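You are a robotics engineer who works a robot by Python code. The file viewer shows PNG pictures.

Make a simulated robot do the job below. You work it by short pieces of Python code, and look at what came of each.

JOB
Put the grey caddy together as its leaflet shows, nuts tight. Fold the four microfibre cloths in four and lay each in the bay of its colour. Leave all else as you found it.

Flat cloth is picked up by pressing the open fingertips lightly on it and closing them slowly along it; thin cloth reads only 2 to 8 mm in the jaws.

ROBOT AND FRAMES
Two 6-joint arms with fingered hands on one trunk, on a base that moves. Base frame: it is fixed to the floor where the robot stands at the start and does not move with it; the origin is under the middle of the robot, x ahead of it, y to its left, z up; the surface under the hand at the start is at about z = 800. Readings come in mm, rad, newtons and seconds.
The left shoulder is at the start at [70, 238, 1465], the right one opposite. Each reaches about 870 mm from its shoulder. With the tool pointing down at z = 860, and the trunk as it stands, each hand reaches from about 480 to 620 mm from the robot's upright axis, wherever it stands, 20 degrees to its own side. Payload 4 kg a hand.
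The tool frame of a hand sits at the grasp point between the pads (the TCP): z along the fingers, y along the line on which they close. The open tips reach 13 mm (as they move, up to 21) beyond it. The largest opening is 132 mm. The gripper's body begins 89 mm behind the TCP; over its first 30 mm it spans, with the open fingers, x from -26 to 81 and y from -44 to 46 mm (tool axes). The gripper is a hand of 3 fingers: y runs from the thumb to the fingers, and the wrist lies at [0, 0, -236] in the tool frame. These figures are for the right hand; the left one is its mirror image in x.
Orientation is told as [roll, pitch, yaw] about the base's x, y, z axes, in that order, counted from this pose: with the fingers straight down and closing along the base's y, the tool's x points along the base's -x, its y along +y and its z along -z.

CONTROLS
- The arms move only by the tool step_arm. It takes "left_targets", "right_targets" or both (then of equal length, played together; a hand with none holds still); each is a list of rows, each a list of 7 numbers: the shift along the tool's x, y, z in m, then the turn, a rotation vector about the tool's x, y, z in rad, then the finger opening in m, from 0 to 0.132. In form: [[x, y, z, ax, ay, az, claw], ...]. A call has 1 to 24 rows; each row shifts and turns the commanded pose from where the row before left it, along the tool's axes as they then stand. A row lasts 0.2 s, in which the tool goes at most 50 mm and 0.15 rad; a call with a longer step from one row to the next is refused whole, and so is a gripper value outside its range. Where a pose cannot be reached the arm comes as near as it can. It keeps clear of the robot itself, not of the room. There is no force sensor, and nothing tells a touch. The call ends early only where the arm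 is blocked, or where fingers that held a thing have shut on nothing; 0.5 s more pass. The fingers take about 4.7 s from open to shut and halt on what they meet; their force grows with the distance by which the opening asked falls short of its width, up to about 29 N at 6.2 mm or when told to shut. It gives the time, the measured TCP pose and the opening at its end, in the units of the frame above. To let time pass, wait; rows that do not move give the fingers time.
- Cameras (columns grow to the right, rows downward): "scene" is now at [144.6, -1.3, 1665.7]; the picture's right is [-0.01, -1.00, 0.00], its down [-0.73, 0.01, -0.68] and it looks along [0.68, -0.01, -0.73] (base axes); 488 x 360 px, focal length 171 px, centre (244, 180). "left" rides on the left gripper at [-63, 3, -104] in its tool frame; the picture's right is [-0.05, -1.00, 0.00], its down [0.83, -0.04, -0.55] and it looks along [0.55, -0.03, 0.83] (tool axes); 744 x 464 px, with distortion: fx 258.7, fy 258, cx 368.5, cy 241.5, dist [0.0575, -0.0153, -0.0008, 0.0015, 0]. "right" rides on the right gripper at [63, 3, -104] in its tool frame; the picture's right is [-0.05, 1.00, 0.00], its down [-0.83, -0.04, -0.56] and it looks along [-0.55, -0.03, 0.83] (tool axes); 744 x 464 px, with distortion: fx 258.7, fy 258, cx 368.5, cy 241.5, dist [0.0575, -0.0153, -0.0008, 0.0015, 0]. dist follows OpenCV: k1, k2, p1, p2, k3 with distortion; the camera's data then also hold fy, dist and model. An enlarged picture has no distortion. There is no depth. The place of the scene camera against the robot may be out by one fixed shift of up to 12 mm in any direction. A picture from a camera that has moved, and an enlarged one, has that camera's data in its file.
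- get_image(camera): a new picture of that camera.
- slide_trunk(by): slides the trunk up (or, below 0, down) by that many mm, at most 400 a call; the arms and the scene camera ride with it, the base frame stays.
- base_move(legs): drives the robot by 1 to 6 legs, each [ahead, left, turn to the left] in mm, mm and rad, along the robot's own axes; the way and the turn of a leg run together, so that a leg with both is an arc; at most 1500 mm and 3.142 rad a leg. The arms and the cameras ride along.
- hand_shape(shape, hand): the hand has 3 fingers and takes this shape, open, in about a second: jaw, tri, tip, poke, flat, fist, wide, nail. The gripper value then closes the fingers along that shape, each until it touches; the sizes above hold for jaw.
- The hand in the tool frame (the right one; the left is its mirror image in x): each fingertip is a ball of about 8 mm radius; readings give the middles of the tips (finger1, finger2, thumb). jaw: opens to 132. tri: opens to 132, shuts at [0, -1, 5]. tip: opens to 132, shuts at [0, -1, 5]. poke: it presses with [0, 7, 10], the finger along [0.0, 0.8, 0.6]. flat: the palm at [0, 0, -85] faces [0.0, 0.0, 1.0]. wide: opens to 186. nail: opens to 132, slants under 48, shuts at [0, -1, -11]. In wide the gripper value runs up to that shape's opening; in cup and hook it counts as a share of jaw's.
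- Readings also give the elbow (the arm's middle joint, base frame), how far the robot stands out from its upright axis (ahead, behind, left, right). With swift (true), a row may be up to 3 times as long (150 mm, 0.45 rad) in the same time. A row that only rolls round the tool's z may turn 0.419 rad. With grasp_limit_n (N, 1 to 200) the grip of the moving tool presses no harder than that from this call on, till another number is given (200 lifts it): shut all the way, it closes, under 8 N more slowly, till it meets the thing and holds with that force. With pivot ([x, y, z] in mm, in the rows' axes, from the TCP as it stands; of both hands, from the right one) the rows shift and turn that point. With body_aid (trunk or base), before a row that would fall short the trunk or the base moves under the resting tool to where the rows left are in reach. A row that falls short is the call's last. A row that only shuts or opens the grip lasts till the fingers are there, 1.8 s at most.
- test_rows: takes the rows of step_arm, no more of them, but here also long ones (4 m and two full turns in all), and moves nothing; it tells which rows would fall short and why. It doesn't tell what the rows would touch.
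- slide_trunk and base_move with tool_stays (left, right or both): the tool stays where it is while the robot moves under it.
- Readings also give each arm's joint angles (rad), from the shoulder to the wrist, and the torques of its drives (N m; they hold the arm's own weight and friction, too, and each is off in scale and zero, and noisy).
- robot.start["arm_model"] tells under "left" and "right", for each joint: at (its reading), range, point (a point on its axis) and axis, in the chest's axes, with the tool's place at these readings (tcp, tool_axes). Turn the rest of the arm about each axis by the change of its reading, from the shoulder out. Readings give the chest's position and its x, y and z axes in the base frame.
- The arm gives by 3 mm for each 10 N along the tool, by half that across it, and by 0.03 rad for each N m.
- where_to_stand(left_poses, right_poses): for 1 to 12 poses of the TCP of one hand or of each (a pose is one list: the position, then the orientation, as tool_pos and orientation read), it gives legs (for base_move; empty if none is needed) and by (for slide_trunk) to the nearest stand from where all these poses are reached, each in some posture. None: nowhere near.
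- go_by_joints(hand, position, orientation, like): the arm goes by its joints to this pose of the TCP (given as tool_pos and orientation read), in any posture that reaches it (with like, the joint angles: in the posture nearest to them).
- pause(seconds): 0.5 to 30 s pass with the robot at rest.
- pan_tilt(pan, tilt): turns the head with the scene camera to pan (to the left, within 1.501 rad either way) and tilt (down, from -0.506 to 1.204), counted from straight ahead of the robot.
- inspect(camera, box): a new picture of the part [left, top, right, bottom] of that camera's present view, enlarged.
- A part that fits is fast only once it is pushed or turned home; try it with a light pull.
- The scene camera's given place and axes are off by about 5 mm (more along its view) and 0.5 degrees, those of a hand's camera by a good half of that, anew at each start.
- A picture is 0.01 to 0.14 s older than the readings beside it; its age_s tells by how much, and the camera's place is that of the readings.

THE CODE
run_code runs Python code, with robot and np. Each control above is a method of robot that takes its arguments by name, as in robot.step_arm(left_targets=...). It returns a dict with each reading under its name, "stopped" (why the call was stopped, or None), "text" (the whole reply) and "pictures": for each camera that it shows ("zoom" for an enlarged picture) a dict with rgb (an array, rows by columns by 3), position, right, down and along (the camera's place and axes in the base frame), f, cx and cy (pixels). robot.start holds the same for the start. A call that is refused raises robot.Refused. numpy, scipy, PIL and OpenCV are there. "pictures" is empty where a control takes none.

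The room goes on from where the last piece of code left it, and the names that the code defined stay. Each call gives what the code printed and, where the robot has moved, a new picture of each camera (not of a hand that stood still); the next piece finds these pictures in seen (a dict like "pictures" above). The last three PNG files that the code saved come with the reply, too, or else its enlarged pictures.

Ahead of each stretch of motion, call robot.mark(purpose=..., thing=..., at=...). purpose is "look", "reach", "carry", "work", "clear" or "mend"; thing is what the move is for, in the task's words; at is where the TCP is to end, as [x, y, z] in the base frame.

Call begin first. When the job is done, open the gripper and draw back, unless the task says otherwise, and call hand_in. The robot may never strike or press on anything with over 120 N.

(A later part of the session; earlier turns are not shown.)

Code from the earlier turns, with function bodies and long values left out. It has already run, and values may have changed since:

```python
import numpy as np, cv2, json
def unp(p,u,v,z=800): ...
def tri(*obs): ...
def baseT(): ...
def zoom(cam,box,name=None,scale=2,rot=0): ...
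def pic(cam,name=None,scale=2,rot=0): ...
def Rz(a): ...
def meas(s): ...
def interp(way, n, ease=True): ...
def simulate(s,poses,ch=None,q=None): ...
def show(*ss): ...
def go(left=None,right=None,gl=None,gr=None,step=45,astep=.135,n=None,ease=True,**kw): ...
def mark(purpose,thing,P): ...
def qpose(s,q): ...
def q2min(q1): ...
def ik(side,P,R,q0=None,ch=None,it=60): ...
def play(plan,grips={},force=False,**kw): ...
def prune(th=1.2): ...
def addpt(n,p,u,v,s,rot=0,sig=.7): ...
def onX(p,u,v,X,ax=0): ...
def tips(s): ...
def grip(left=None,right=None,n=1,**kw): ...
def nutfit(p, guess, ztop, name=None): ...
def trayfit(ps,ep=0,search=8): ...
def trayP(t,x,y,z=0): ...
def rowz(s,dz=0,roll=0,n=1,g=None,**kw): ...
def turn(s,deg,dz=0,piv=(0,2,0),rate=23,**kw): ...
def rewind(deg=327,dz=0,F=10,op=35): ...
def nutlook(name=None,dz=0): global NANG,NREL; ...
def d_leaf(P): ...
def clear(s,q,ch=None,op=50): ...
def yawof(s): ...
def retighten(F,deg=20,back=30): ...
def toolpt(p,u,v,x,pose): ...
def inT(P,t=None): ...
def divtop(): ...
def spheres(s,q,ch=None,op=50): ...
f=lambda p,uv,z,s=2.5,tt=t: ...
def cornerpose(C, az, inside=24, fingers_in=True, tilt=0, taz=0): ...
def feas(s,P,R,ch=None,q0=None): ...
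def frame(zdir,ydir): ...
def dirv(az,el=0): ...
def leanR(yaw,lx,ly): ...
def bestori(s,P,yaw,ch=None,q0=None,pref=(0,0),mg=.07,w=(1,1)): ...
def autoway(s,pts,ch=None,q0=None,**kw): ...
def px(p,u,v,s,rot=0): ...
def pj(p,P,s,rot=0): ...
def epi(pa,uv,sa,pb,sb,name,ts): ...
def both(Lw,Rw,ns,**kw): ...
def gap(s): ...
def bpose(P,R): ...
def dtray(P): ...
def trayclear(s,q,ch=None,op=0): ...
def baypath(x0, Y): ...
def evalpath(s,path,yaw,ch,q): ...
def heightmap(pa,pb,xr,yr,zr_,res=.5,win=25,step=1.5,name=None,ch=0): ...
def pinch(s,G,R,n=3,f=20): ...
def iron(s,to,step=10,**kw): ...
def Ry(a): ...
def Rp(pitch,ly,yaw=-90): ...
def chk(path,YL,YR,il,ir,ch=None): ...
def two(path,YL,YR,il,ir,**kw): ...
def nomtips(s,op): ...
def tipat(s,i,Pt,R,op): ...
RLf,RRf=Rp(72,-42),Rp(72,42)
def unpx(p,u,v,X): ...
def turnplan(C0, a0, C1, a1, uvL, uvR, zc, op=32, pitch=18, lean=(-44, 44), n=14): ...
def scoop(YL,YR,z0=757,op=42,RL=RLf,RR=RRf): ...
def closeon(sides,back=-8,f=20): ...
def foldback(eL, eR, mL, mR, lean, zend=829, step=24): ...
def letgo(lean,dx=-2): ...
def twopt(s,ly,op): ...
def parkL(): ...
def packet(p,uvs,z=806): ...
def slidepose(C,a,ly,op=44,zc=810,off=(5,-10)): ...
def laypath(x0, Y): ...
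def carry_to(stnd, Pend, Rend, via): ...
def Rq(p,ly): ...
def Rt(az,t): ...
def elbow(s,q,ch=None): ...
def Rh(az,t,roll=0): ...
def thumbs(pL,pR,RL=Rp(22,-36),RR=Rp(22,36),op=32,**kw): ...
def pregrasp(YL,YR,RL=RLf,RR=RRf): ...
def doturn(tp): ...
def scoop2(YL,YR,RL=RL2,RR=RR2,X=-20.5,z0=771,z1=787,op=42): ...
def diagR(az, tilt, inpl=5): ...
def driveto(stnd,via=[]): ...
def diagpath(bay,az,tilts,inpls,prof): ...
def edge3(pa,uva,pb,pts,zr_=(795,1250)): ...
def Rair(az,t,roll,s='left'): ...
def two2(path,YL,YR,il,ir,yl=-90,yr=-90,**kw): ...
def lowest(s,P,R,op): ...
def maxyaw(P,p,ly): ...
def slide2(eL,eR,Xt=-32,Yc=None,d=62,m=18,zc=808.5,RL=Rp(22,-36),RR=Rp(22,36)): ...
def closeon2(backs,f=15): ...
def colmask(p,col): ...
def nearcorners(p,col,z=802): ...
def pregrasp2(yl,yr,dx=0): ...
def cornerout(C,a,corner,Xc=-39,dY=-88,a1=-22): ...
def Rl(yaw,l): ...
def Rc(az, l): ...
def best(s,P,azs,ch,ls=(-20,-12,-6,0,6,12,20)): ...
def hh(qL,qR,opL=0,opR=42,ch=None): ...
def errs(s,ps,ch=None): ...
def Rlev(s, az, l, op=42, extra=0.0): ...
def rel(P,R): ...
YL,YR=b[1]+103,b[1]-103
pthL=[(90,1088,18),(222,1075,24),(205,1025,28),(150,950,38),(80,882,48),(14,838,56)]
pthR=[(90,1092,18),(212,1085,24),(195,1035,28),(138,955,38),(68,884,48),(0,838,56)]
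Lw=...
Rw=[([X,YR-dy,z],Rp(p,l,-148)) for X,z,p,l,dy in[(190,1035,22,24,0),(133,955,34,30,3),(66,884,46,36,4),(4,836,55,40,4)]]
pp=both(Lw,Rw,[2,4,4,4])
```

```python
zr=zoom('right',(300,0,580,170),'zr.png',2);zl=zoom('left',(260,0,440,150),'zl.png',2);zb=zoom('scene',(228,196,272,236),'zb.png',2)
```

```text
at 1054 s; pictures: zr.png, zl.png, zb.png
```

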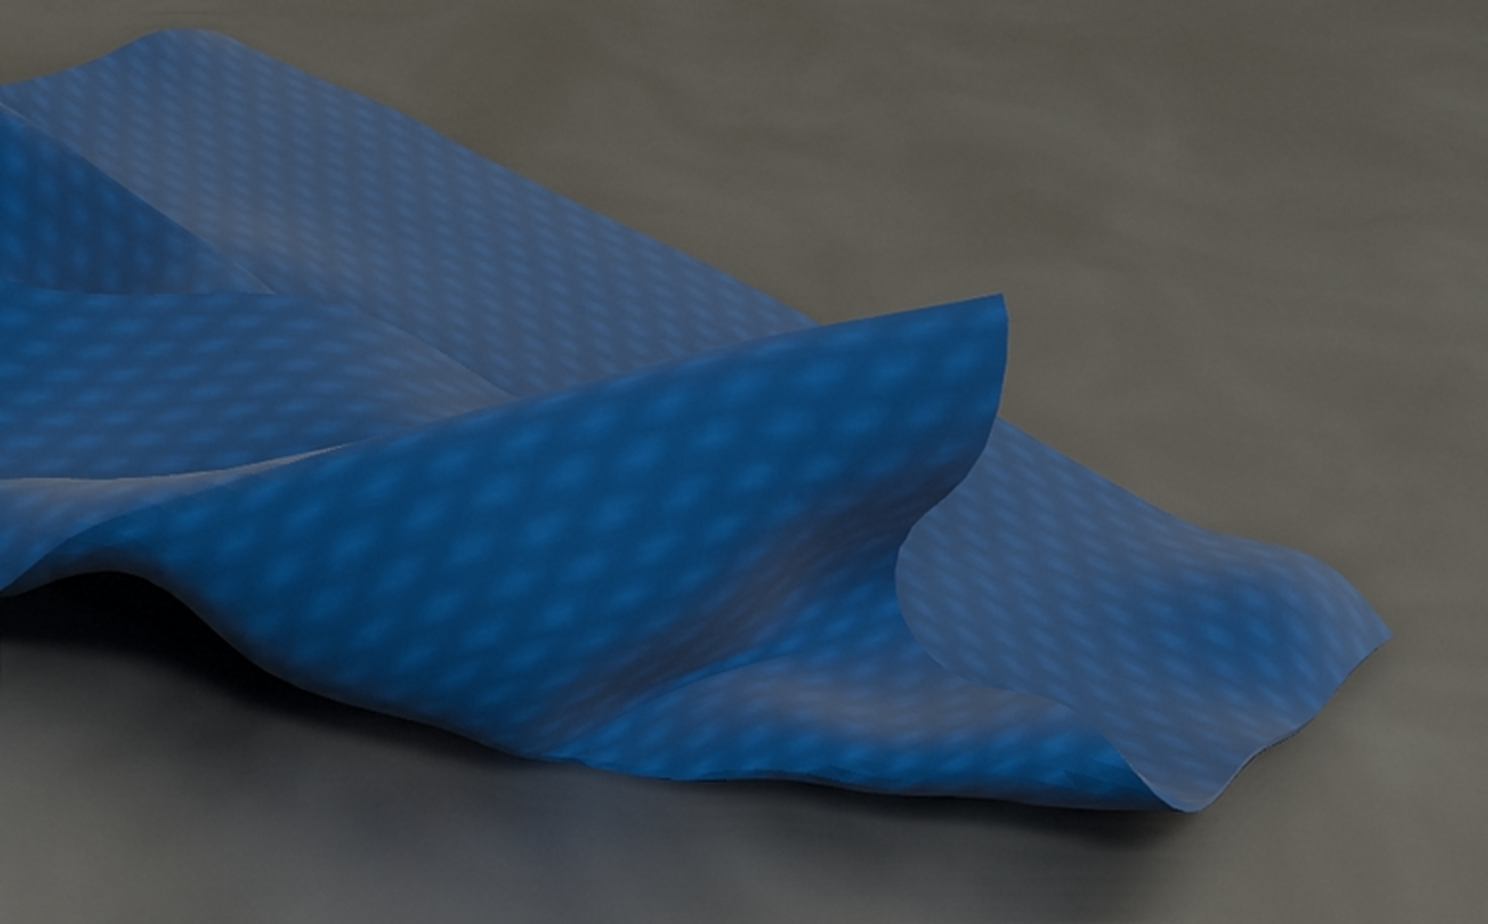

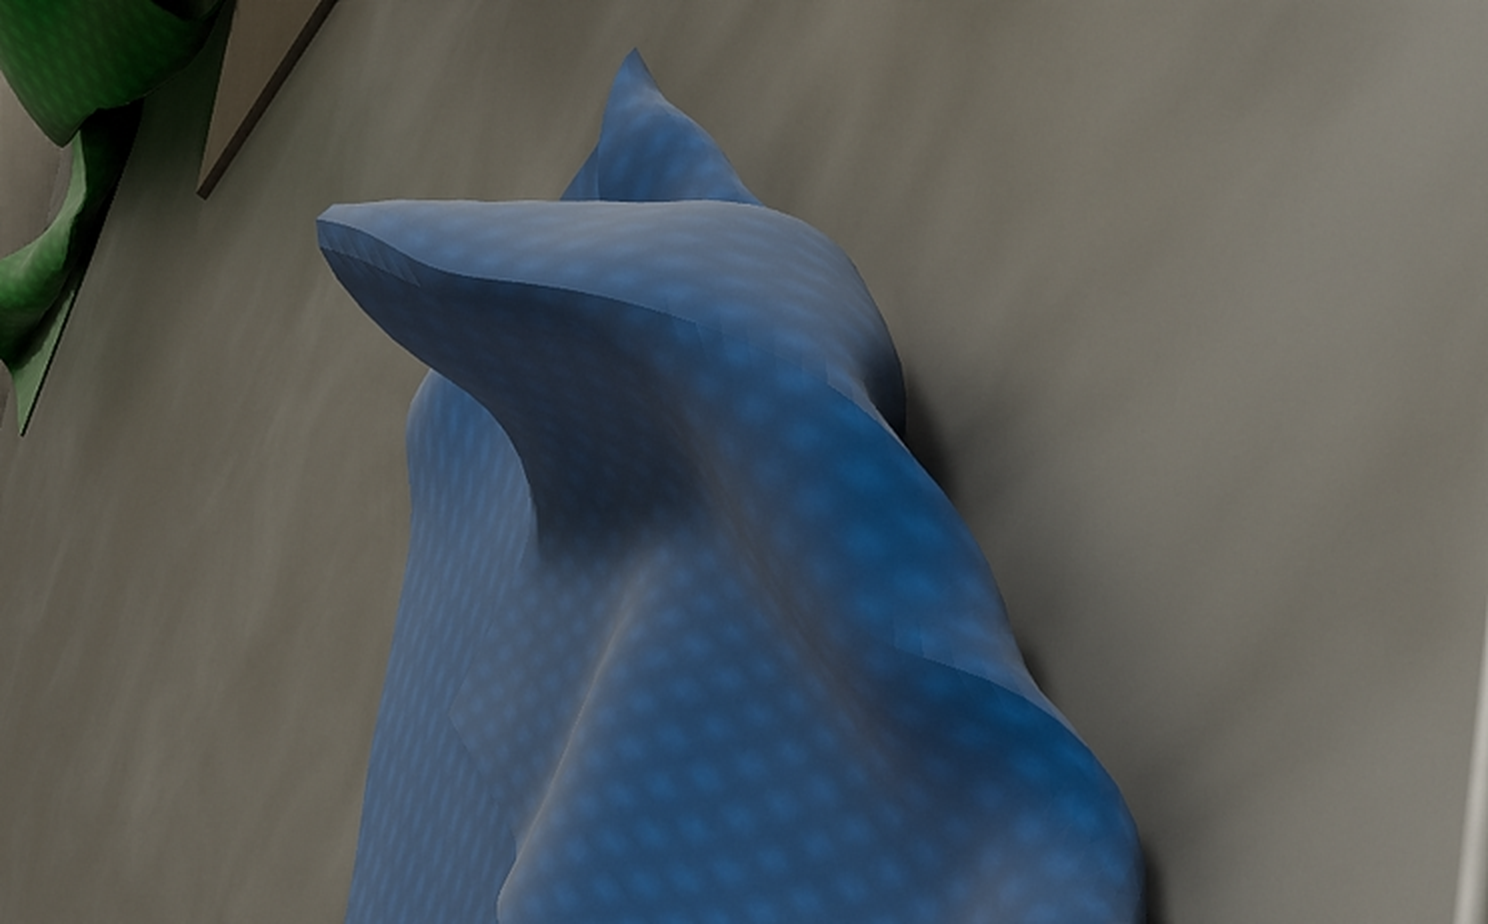

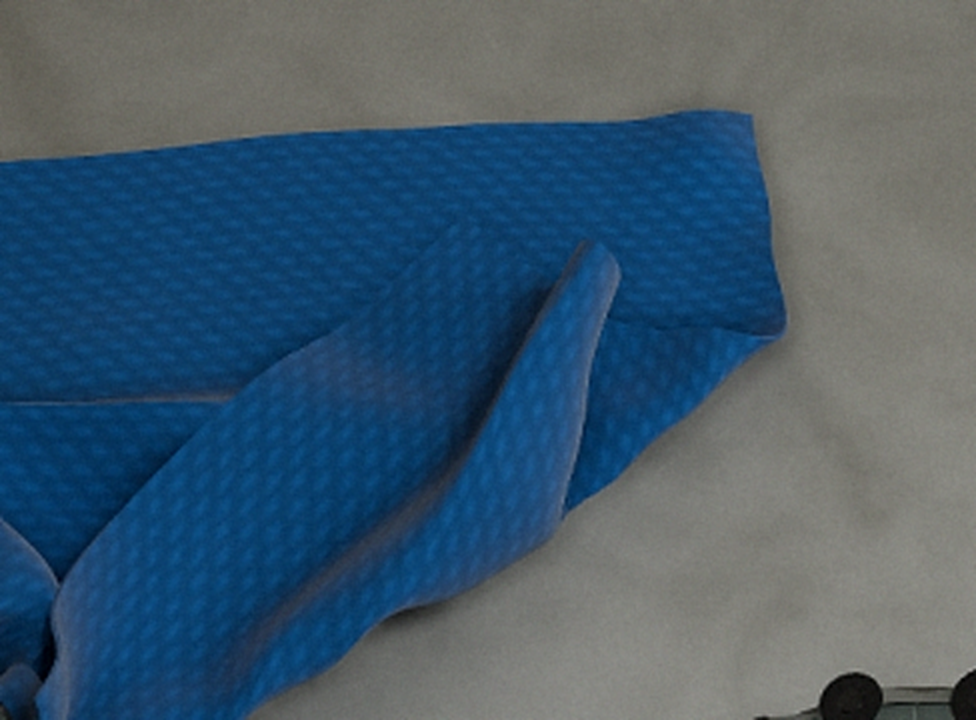

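```python
T1=tri(px(zr,1003,294,2),px(zl,322,212,2));print('top',T1,tri(px(zr,1003,294,2),px(zb,592,241,2)))
crest=[(322,215),(440,272),(620,297),(700,325),(830,385)]
for uv in[(900,313),(760,342),(600,375),(450,412)]: print(uv,edge3(zr,uv,zb,[(592,241),(545,310),(490,410),(440,490),(340,575),(250,650)]))
for uv in[(995,420),(940,500),(897,570)]: print('edge',uv,edge3(zr,uv,zb,[(595,241),(620,272),(610,320),(590,390),(575,470),(560,530)]))
print('corner',tri(px(zl,450,712,2),px(zb,465,224,2)))
print('far',unp(*px(zb,752,115,2),802),unp(*px(zb,785,330,2),805))
```

```text
top (array([ 151.6, -299.9,  849.3]), [0.0, 0.0]) (array([ 151.5, -299.6,  849.1]), [0.3, 0.3])
(900, 313) (array([ 141.5, -292.3,  846.8]), 0.7)
(760, 342) (array([ 126.9, -282.6,  843.6]), 0.7)
(600, 375) (array([ 109.2, -272.2,  840.4]), 0.6)
(450, 412) (array([  93.4, -261.9,  836.2]), 0.6)
edge (995, 420) (array([ 147.9, -307.2,  838.4]), 0.0)
edge (940, 500) (array([ 144.4, -306.1,  828.4]), 0.4)
edge (897, 570) (array([ 142.8, -304.9,  818.2]), 0.1)
corner (array([ 188.1, -265.5,  802. ]), [1.6, 1.6])
far [ 224.1 -354.   802. ] [ 148.9 -356.2  805. ]
at 1054 s; pictures: none, as the robot has not moved
```

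```python
G=np.array([137,-292,834.]);RG=Rp(8,27,-42)
print(feas('right',G,RG)[0],G+nomtips('right',34)@RG.T)
w=[([40,-345,885],Rp(36,36,-110)),([122,-314,890],Rp(12,29,-50)),(G-RG[:,2]*22,RG),(G,RG)]
ps=interp([meas('right')]+w,16);print(errs('right',ps))
mark('mend','blue cloth',G);go(right=w,gr=34,astep=.145);show('right')
zr=zoom('right',(260,110,490,290),'zr.png',2);zl=zoom('left',(260,0,440,150),'zl.png',2)
```

```text
0.07070084882985239 [[ 144.  -265.7  842.9]
 [ 162.7 -280.   838.1]
 [ 121.5 -307.4  819.4]]
[(0, 0.22), (0, 0.22), (0, 0.22), (0, 0.21), (0, 0.2), (0, 0.19), (0, 0.18), (0, 0.16), (0, 0.15), (0, 0.13), (0, 0.11), (0, 0.09), (0, 0.07), (0, 0.07), (0, 0.07), (0, 0.07)]
right [ 136.8 -291.3  834.9] rpy [ 25.8  11.2 -37.3] grip 33.4 q [0.47, -0.15, 0.96, 0.34, -1.29, -0.9]
at 1057 s; pictures: scene, right, zr.png, zl.png
```

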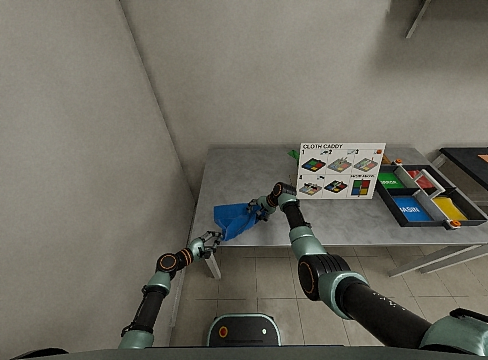

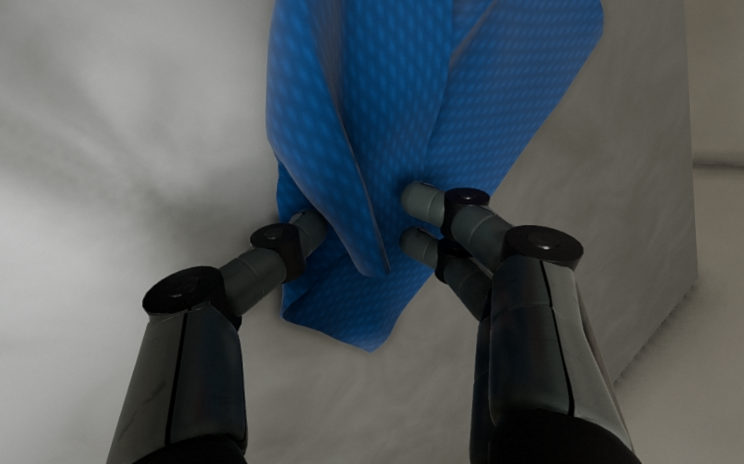

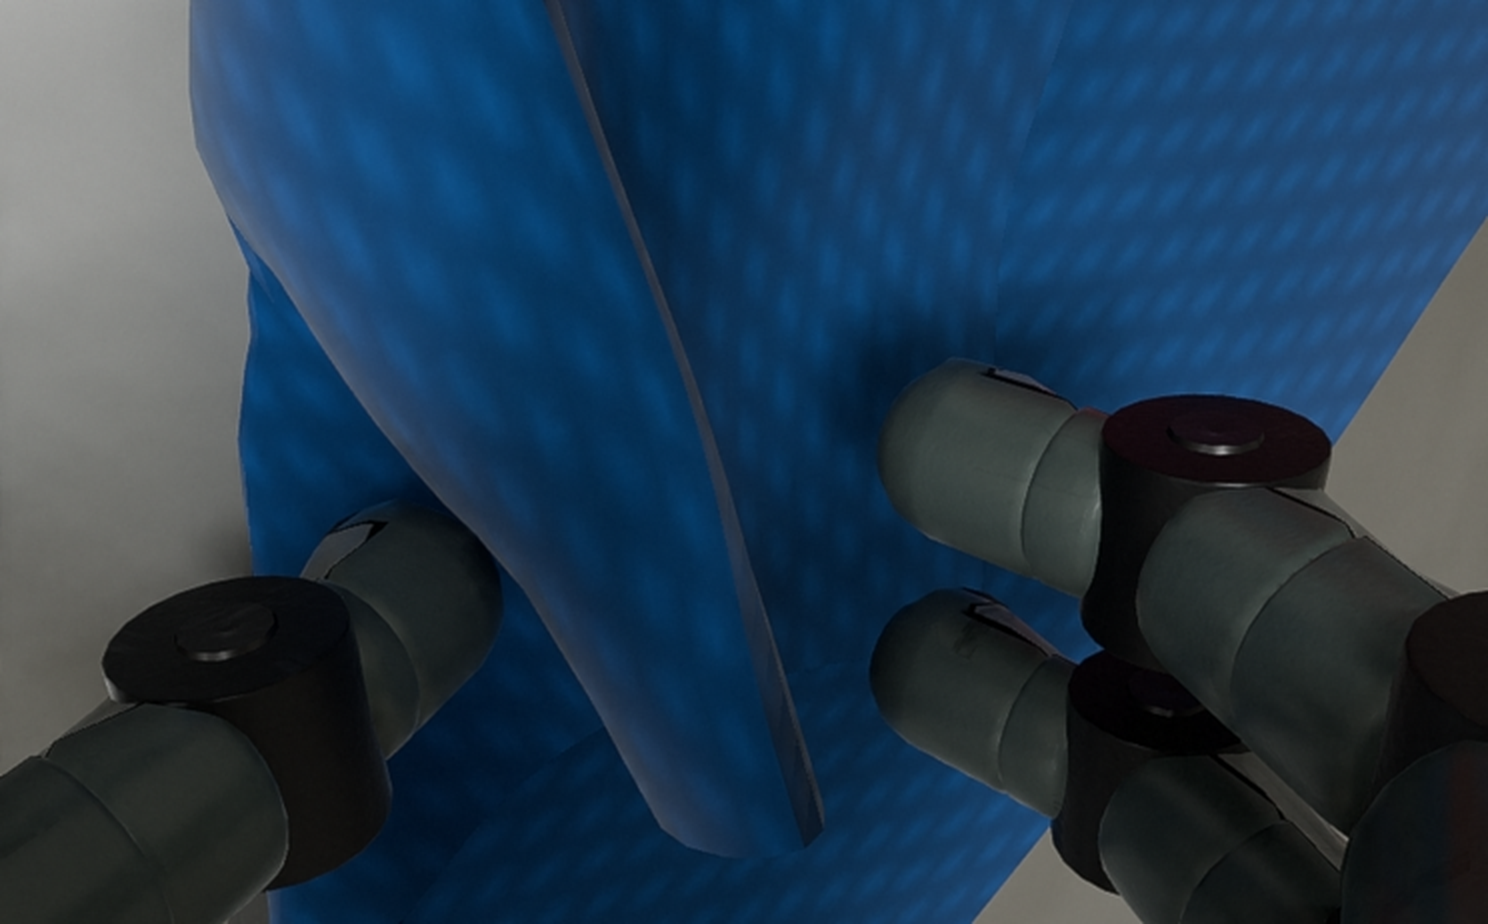

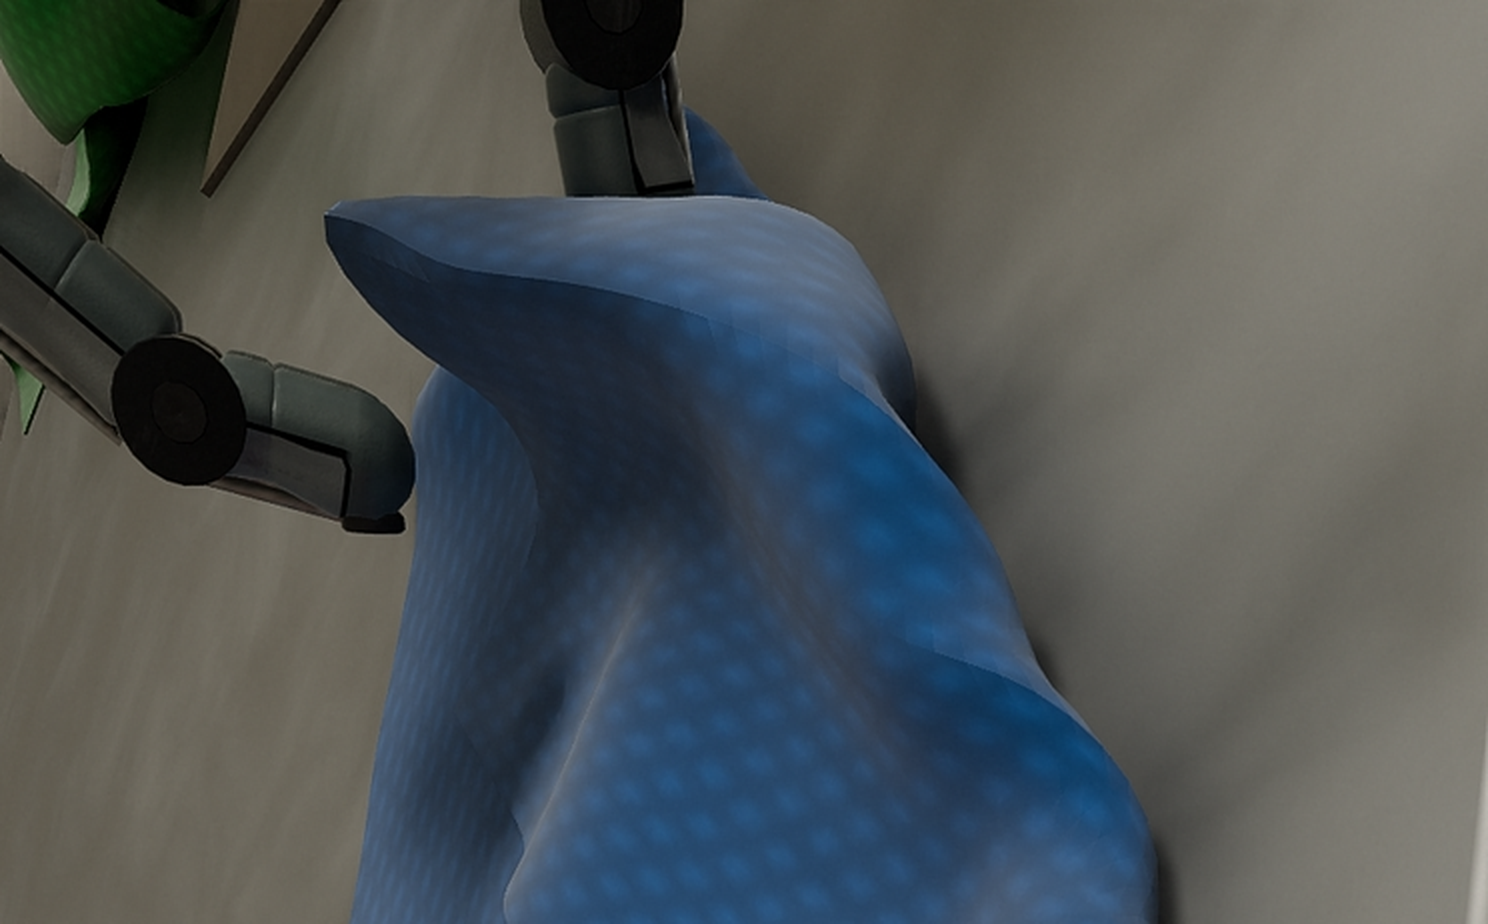

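```python
grip(right=0,grasp_limit_n=20);grip(right=0,grasp_limit_n=20) if gap('right')[2]>20 else None;print(gap('right'))
YL,YR=baseT()[1]+110,baseT()[1]-110
Lw=[([25,YL-2,935],Rp(36,-40,-84)),([10,YL,1030],Rp(20,-38,-85)),([-45,YL,1072],Rp(15,-37,-85))]
Rw=[([95,-325,925],Rp(14,30,-58)),([25,YR+3,1000],Rp(16,35,-78)),([-45,YR,1036],Rp(15,37,-88))]
pp=both(Lw,Rw,[4,4,3])
for s in pp: print(errs(s,pp[s]))
print([round(np.linalg.norm(a[0]-b[0])) for a,b in zip(pp['left'],pp['right'])])
mark('work','blue cloth',Rw[-1][0]);play(pp);print(gap('left'),gap('right'))
zb=zoom('scene',(190,200,300,300),'zb.png',2)
```

```text
[18.5 16.7 12.6]
[(0, 0.23), (0, 0.24), (0, 0.25), (0, 0.25), (0, 0.26), (0, 0.26), (0, 0.26), (0, 0.26), (0, 0.25), (0, 0.18), (0, 0.12)]
[(0, 0.05), (0, 0.05), (0, 0.06), (0, 0.07), (0, 0.09), (0, 0.12), (0, 0.15), (0, 0.19), (0, 0.21), (0, 0.22), (0, 0.21)]
[202, 203, 205, 208, 209, 212, 215, 220, 221, 222, 223]
[16.5 16.2 11.1] [18.2 15.8 12. ]
at 1063 s; pictures: scene, right, left, zb.png
```

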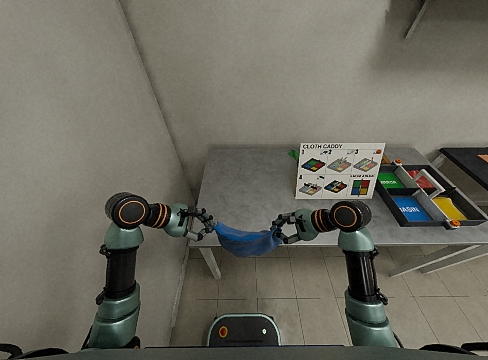

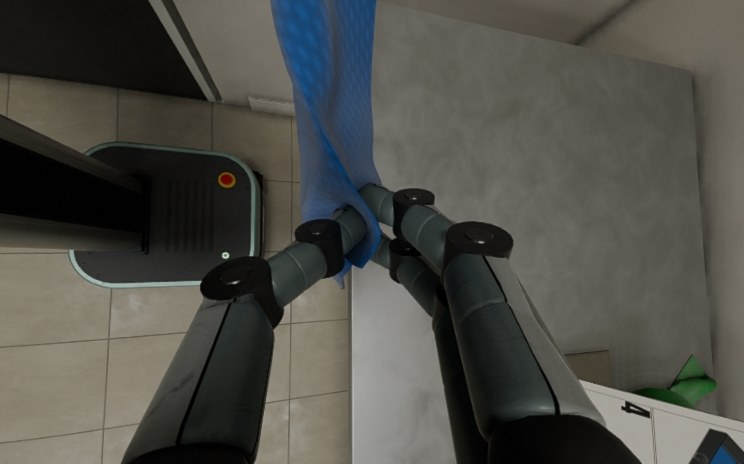

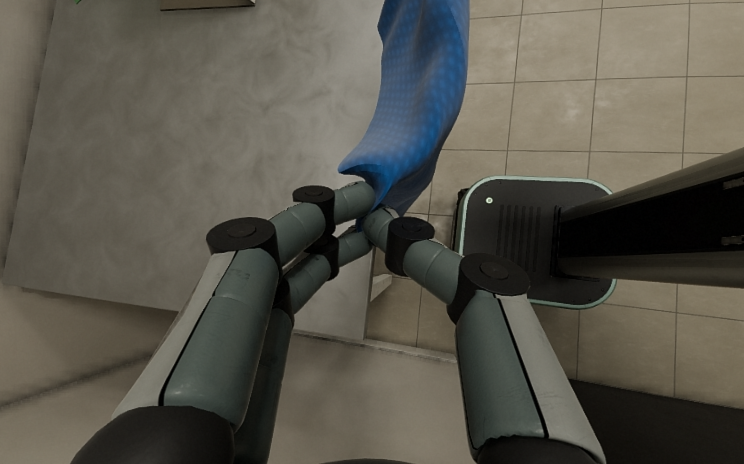

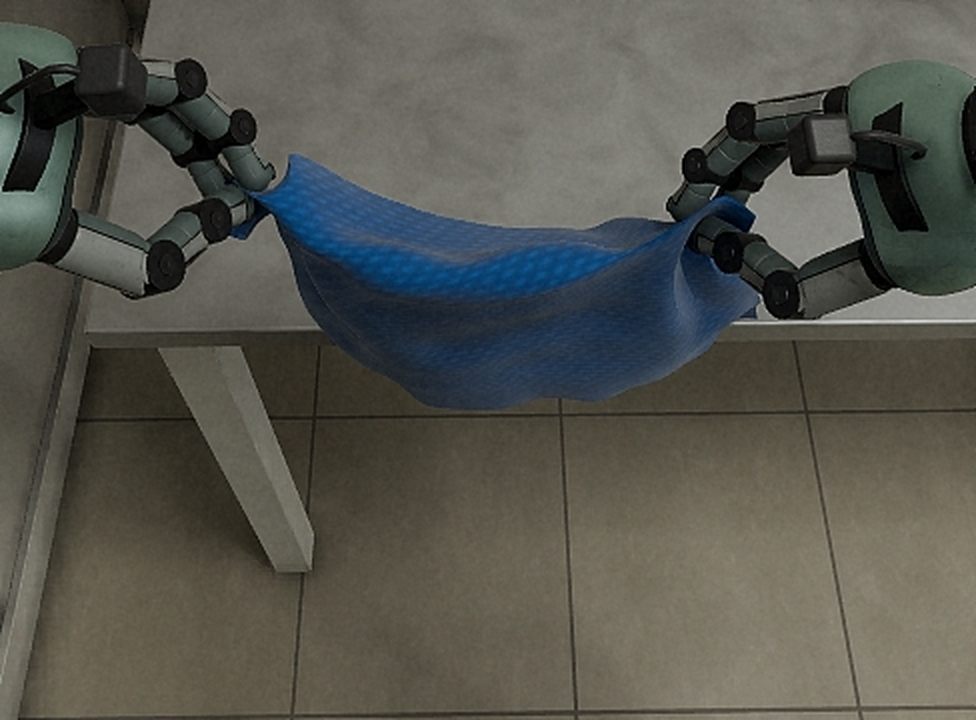

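```python
YL+=3;YR-=3
Lw=[([X,YL,z],Rp(p,-l,-87)) for X,z,p,l in[(-55,1005,15,37),(-5,965,18,36),(80,900,30,36),(178,838,46,38)]]
Rw=[([X,YR,z],Rp(p,l,-90)) for X,z,p,l in[(-55,968,15,37),(-5,930,18,36),(65,880,30,36),(140,838,46,38)]]
pp=both(Lw,Rw,[3,2,4,4])
for s in pp: print(errs(s,pp[s]))
mark('work','blue cloth',Rw[-1][0]);play(pp);print(gap('left'),gap('right'))
zf=zoom('scene',(190,180,300,262),'zb.png',2)
```

```text
[(0, 0.19), (0, 0.25), (0, 0.28), (0, 0.25), (0, 0.23), (0, 0.23), (0, 0.22), (0, 0.21), (0, 0.21), (0, 0.21), (0, 0.21), (0, 0.21), (0, 0.21)]
[(0, 0.27), (0, 0.27), (0, 0.26), (0, 0.24), (0, 0.22), (0, 0.22), (0, 0.21), (0, 0.21), (0, 0.21), (0, 0.21), (0, 0.21), (0, 0.21), (0, 0.21)]
[16.5 16.2 11.1] [18.2 15.8 12. ]
at 1066 s; pictures: scene, right, left, zb.png
```

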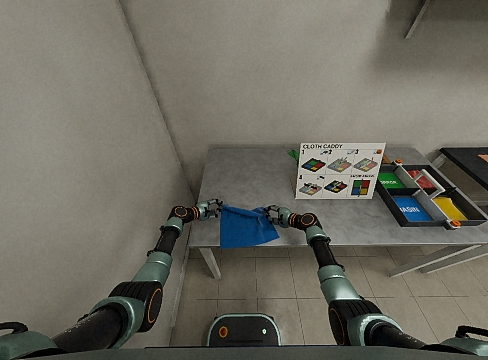

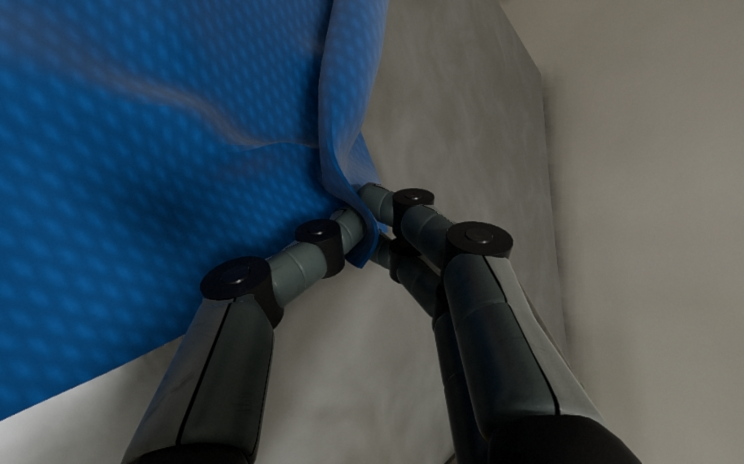

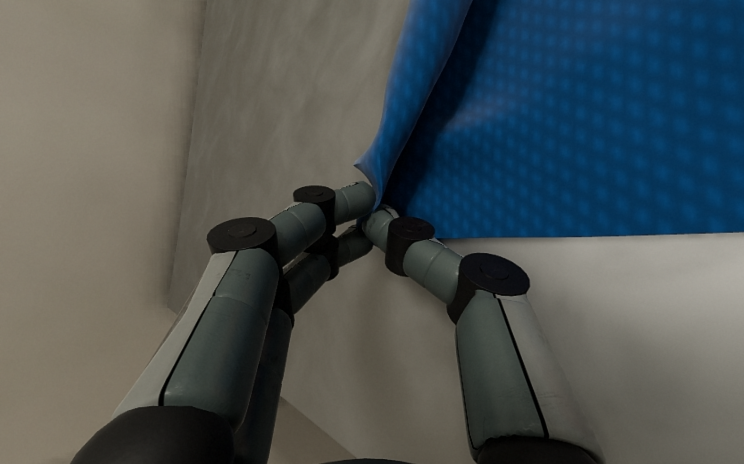

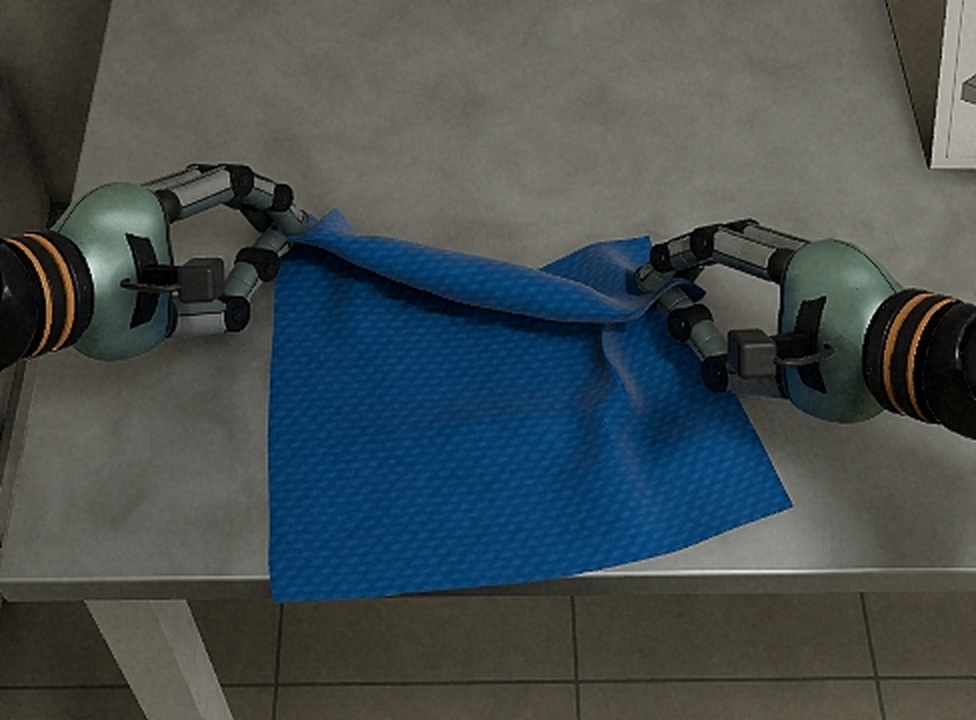

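```python
eL=unp(*px(zf,274,603,2),800);eR=unp(*px(zf,793,506,2),802);print(eL,eR,np.linalg.norm(eL-eR))
W=np.linalg.norm((eL-eR)[:2]);Yc=baseT()[1];tL=np.array([-32,Yc+W/2]);ang=np.pi/2-np.arctan2(*(eL-eR)[1::-1]);M=Rz(ang)[:2,:2]
PL,RL_=meas('left');PR,RR_=meas('right')
nL=np.r_[tL+M@(PL-eL)[:2],834];nR=np.r_[tL+M@(PR-eL)[:2],834];print(np.degrees(ang),nL,nR)
mark('work','blue cloth',nR)
go(left=[(nL,Rp(44,-38,-93))],right=[(nR,Rp(44,38,-97))],n=5);print(gap('left'),gap('right'))
zf=zoom('scene',(190,180,300,262),'zb.png',2)
```

```text
[ -19.1 -135.6  800. ] [  27.8 -406.   802. ] 274.4585693065195
-9.839485763468664 [ 166.5 -122.   834. ] [  88.6 -339.2  834. ]
[16.5 16.2 11.1] [18.2 15.8 12. ]
at 1069 s; pictures: scene, right, left, zb.png
```

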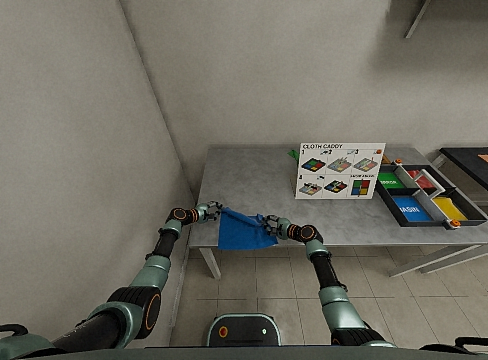

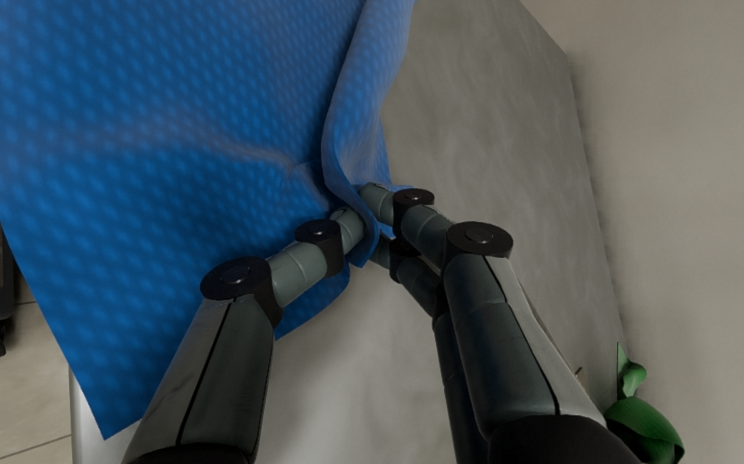

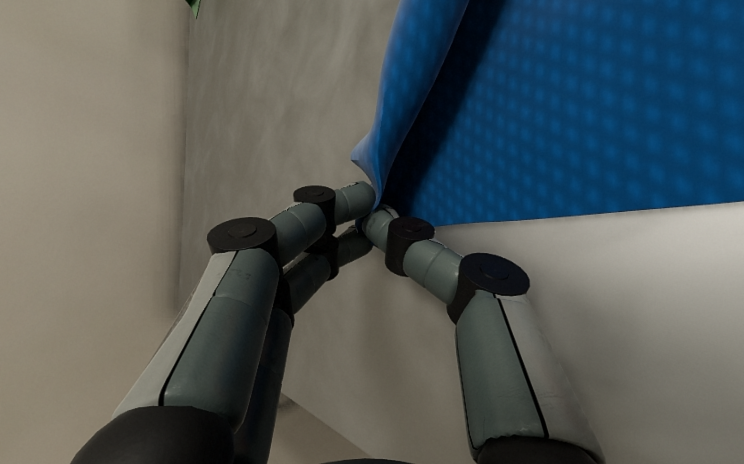

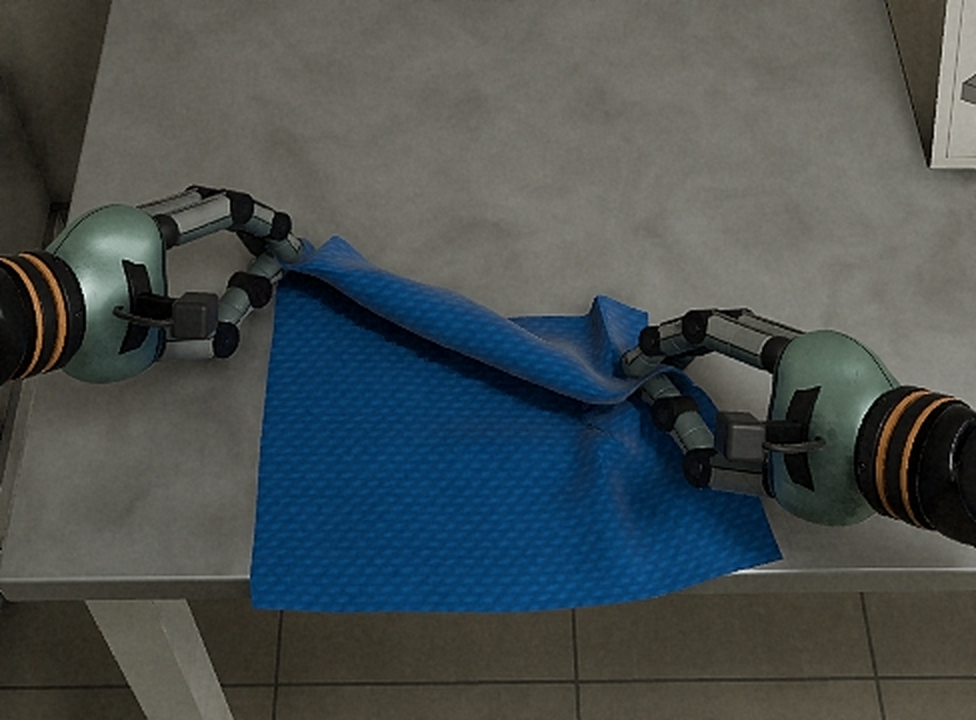

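```python
PL,RL_=meas('left');PR,RR_=meas('right')
mark('clear','blue cloth',PR+[-12,-30,40])
go(left=[(PL+[0,0,3],RL_)],right=[(PR+[0,0,3],RR_)],n=3,gl=[6,12,18],gr=[6,12,18])
go(left=[(PL+[-10,24,10],Rp(40,-38)),(PL+[-30,30,42],Rp(30,-37))],right=[(PR+[-6,-26,12],Rp(40,38)),(PR+[-14,-34,44],Rp(30,37))],n=4,gl=[24,30,32,32],gr=[24,30,32,32])
zf=zoom('scene',(190,180,300,262),'zb.png',2)
```

```text
at 1071 s; pictures: scene, right, left, zb.png
```

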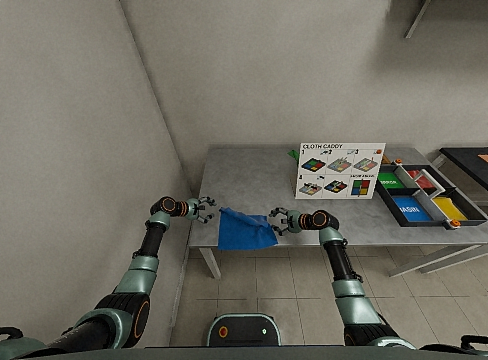

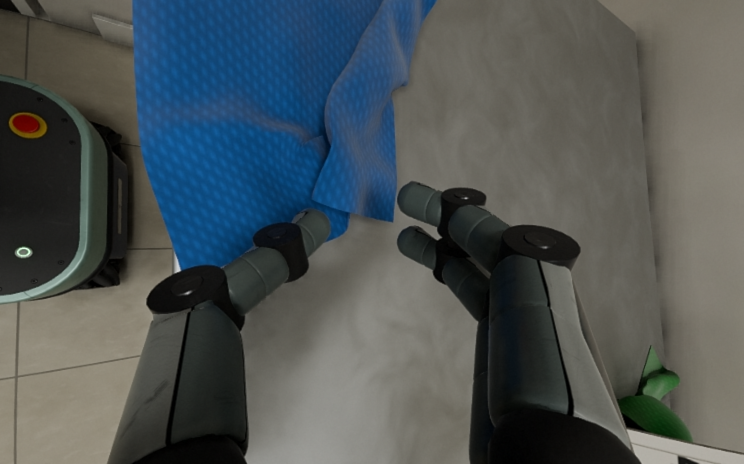

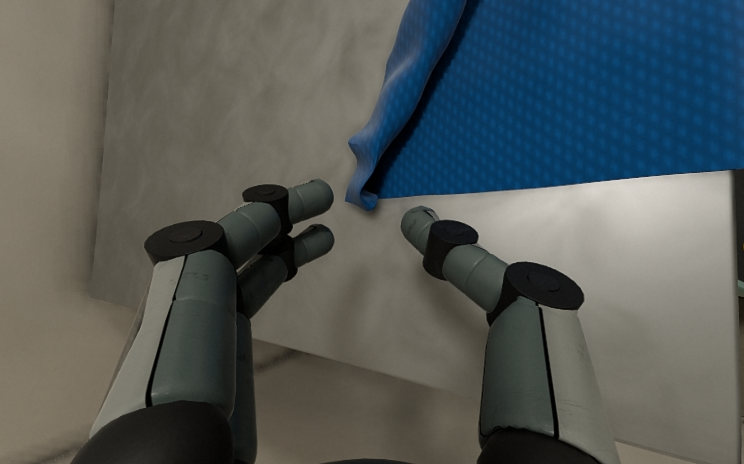

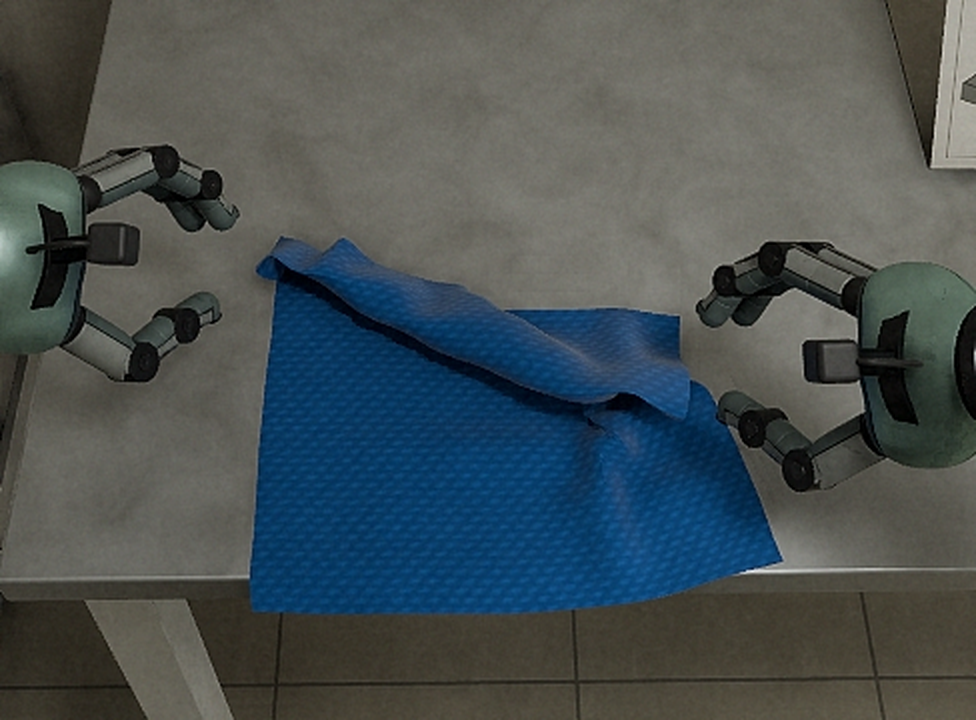

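```python
eL=unp(*px(zf,251,612,2),799);eR=unp(*px(zf,783,561,2),802);print(eL,eR)
a=eL[:2]+[58,-20];b=eR[:2]+[40,26]
a1=a+[-30-eL[0],8];b1=b+[-29-eR[0],10];print(a,a1,b,b1)
mark('work','blue cloth',np.r_[b1,820])
thumbs([np.r_[a,842],np.r_[a,808.5]],[np.r_[b,842],np.r_[b,808.5]],step=30,astep=.14)
thumbs([np.r_[a1,808.5]],[np.r_[b1,808.5]],step=14,n=3)
zf=zoom('scene',(190,180,300,262),'zb.png',2)
```

```text
[ -23.2 -124.2  799. ] [  -1.3 -396.5  802. ]
[  34.8 -144.2] [  28.  -136.2] [  38.7 -370.5] [  11.  -360.5]
at 1074 s; pictures: scene, right, left, zb.png
```

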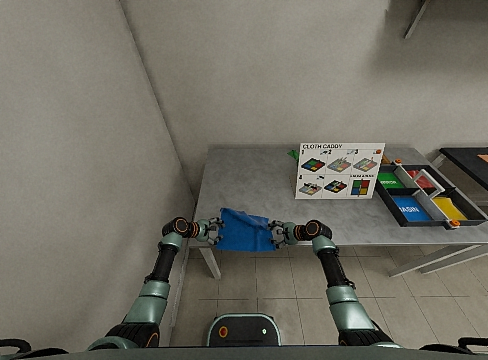

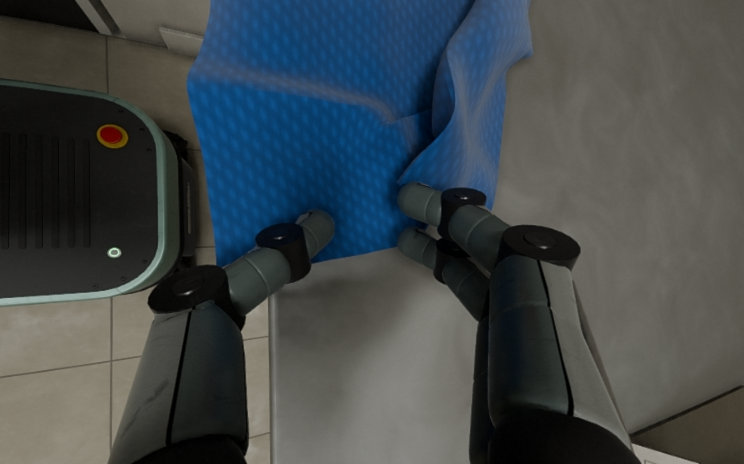

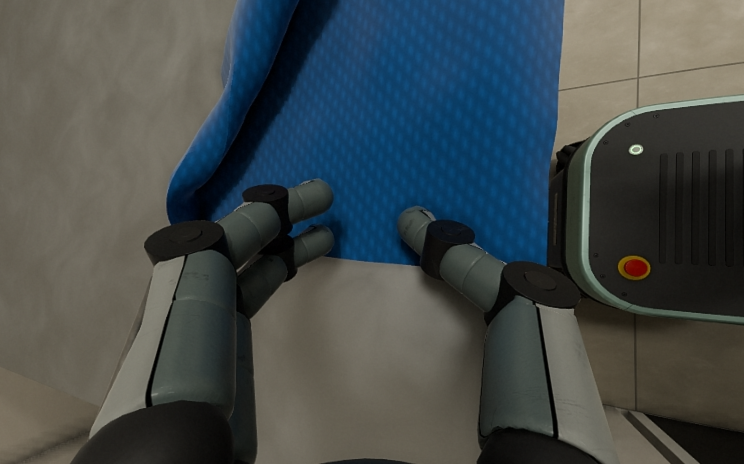

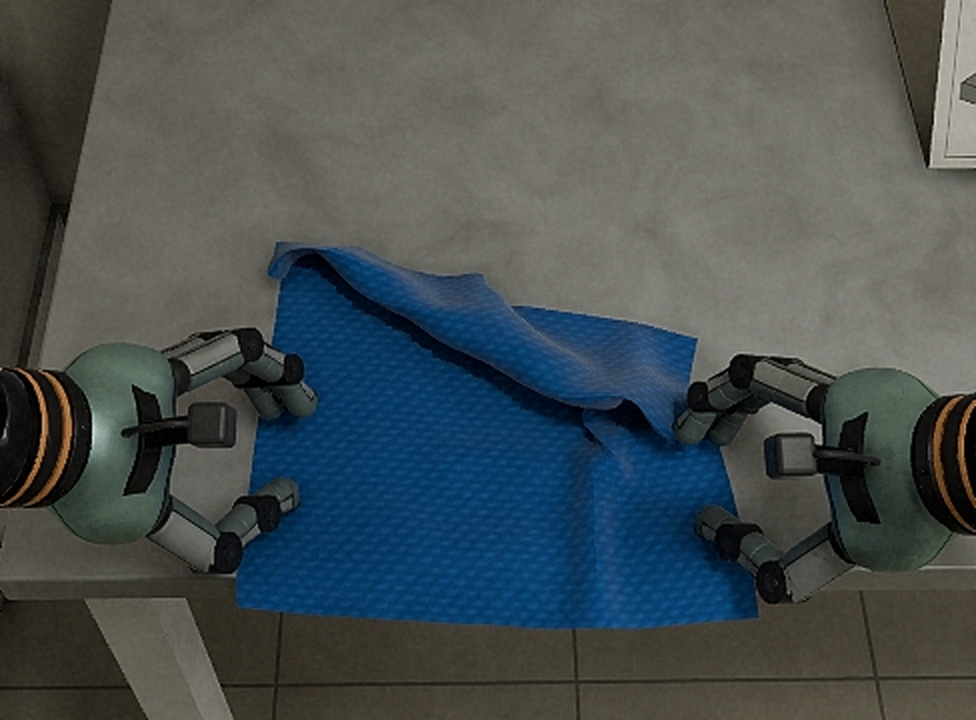

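```python
eL=unp(*px(zf,237,606,2),800);eR=unp(*px(zf,759,617,2),799);print(eL,eR)
PL,RL_=meas('left');go(left=[(PL+[-7,0,-1],RL_)],n=1)
mark('reach','blue cloth',[-66,eR[1]-32,800])
pregrasp(eL[1],eR[1])
zf=zoom('scene',(190,190,300,272),'zb.png',2);pl=pic('left');pr=pic('right')
```

```text
[ -21.2 -117.1  800. ] [ -29.2 -381.3  799. ]
at 1078 s; pictures: scene, right, left, zb.png
```

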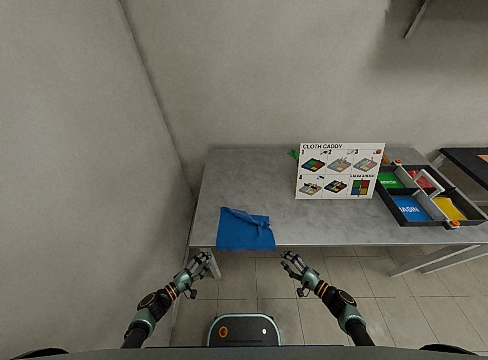

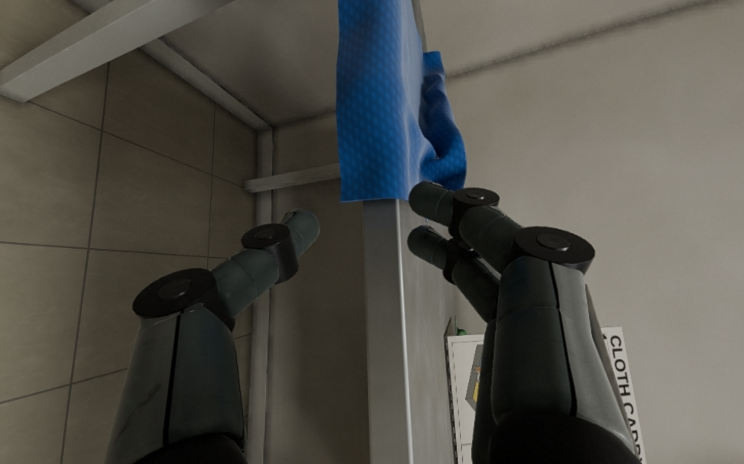

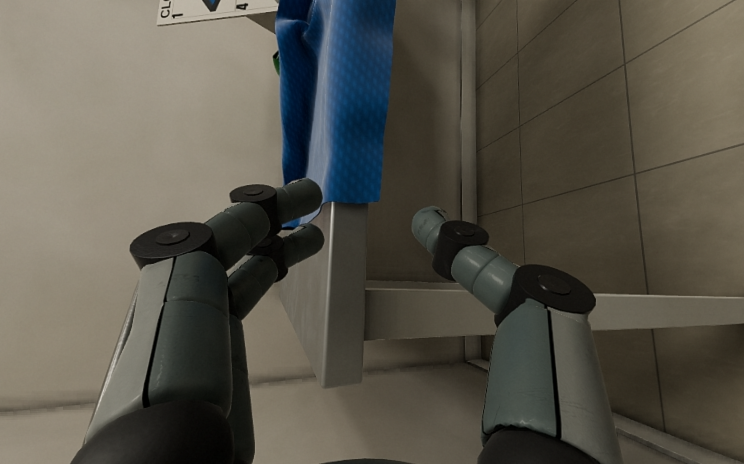

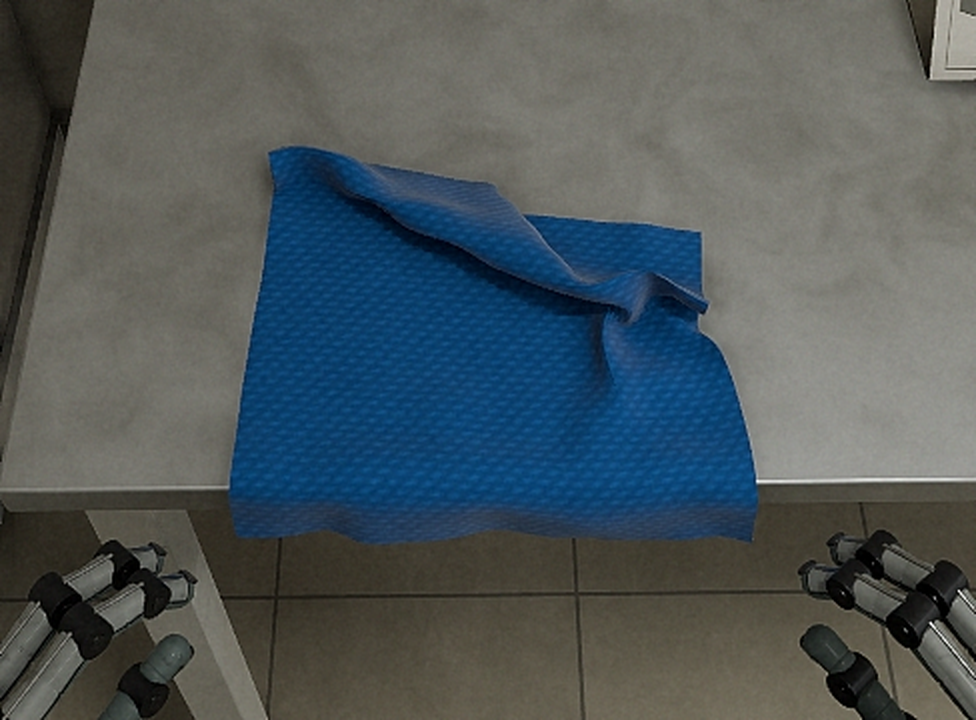

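```python
cL=tri((pl,380,202),px(zf,238,536,2));cR=tri((pr,341.5,201),px(zf,752,541,2));print(cL,cR)
print(unpx(pl,340,203,-14),unpx(pr,395,199,-14))
for s,R in(('left',RLf),('right',RRf)): print(s,(nomtips(s,42)-nomtips(s,42)[2])@R.T)
```

```text
(array([ -18.6, -112. ,  768.3]), [1.4, 1.4]) (array([ -23.4, -382.8,  763.9]), [0.3, 0.3])
[ -14.  -107.5  795.7] [ -14.  -383.3  798.7]
left [[11.5 -9.6 58.8]
 [26.7  8.2 53.9]
 [ 0.   0.   0. ]]
right [[11.5  9.6 58.8]
 [26.7 -8.2 53.9]
 [ 0.   0.   0. ]]
at 1078 s; pictures: none, as the robot has not moved
```

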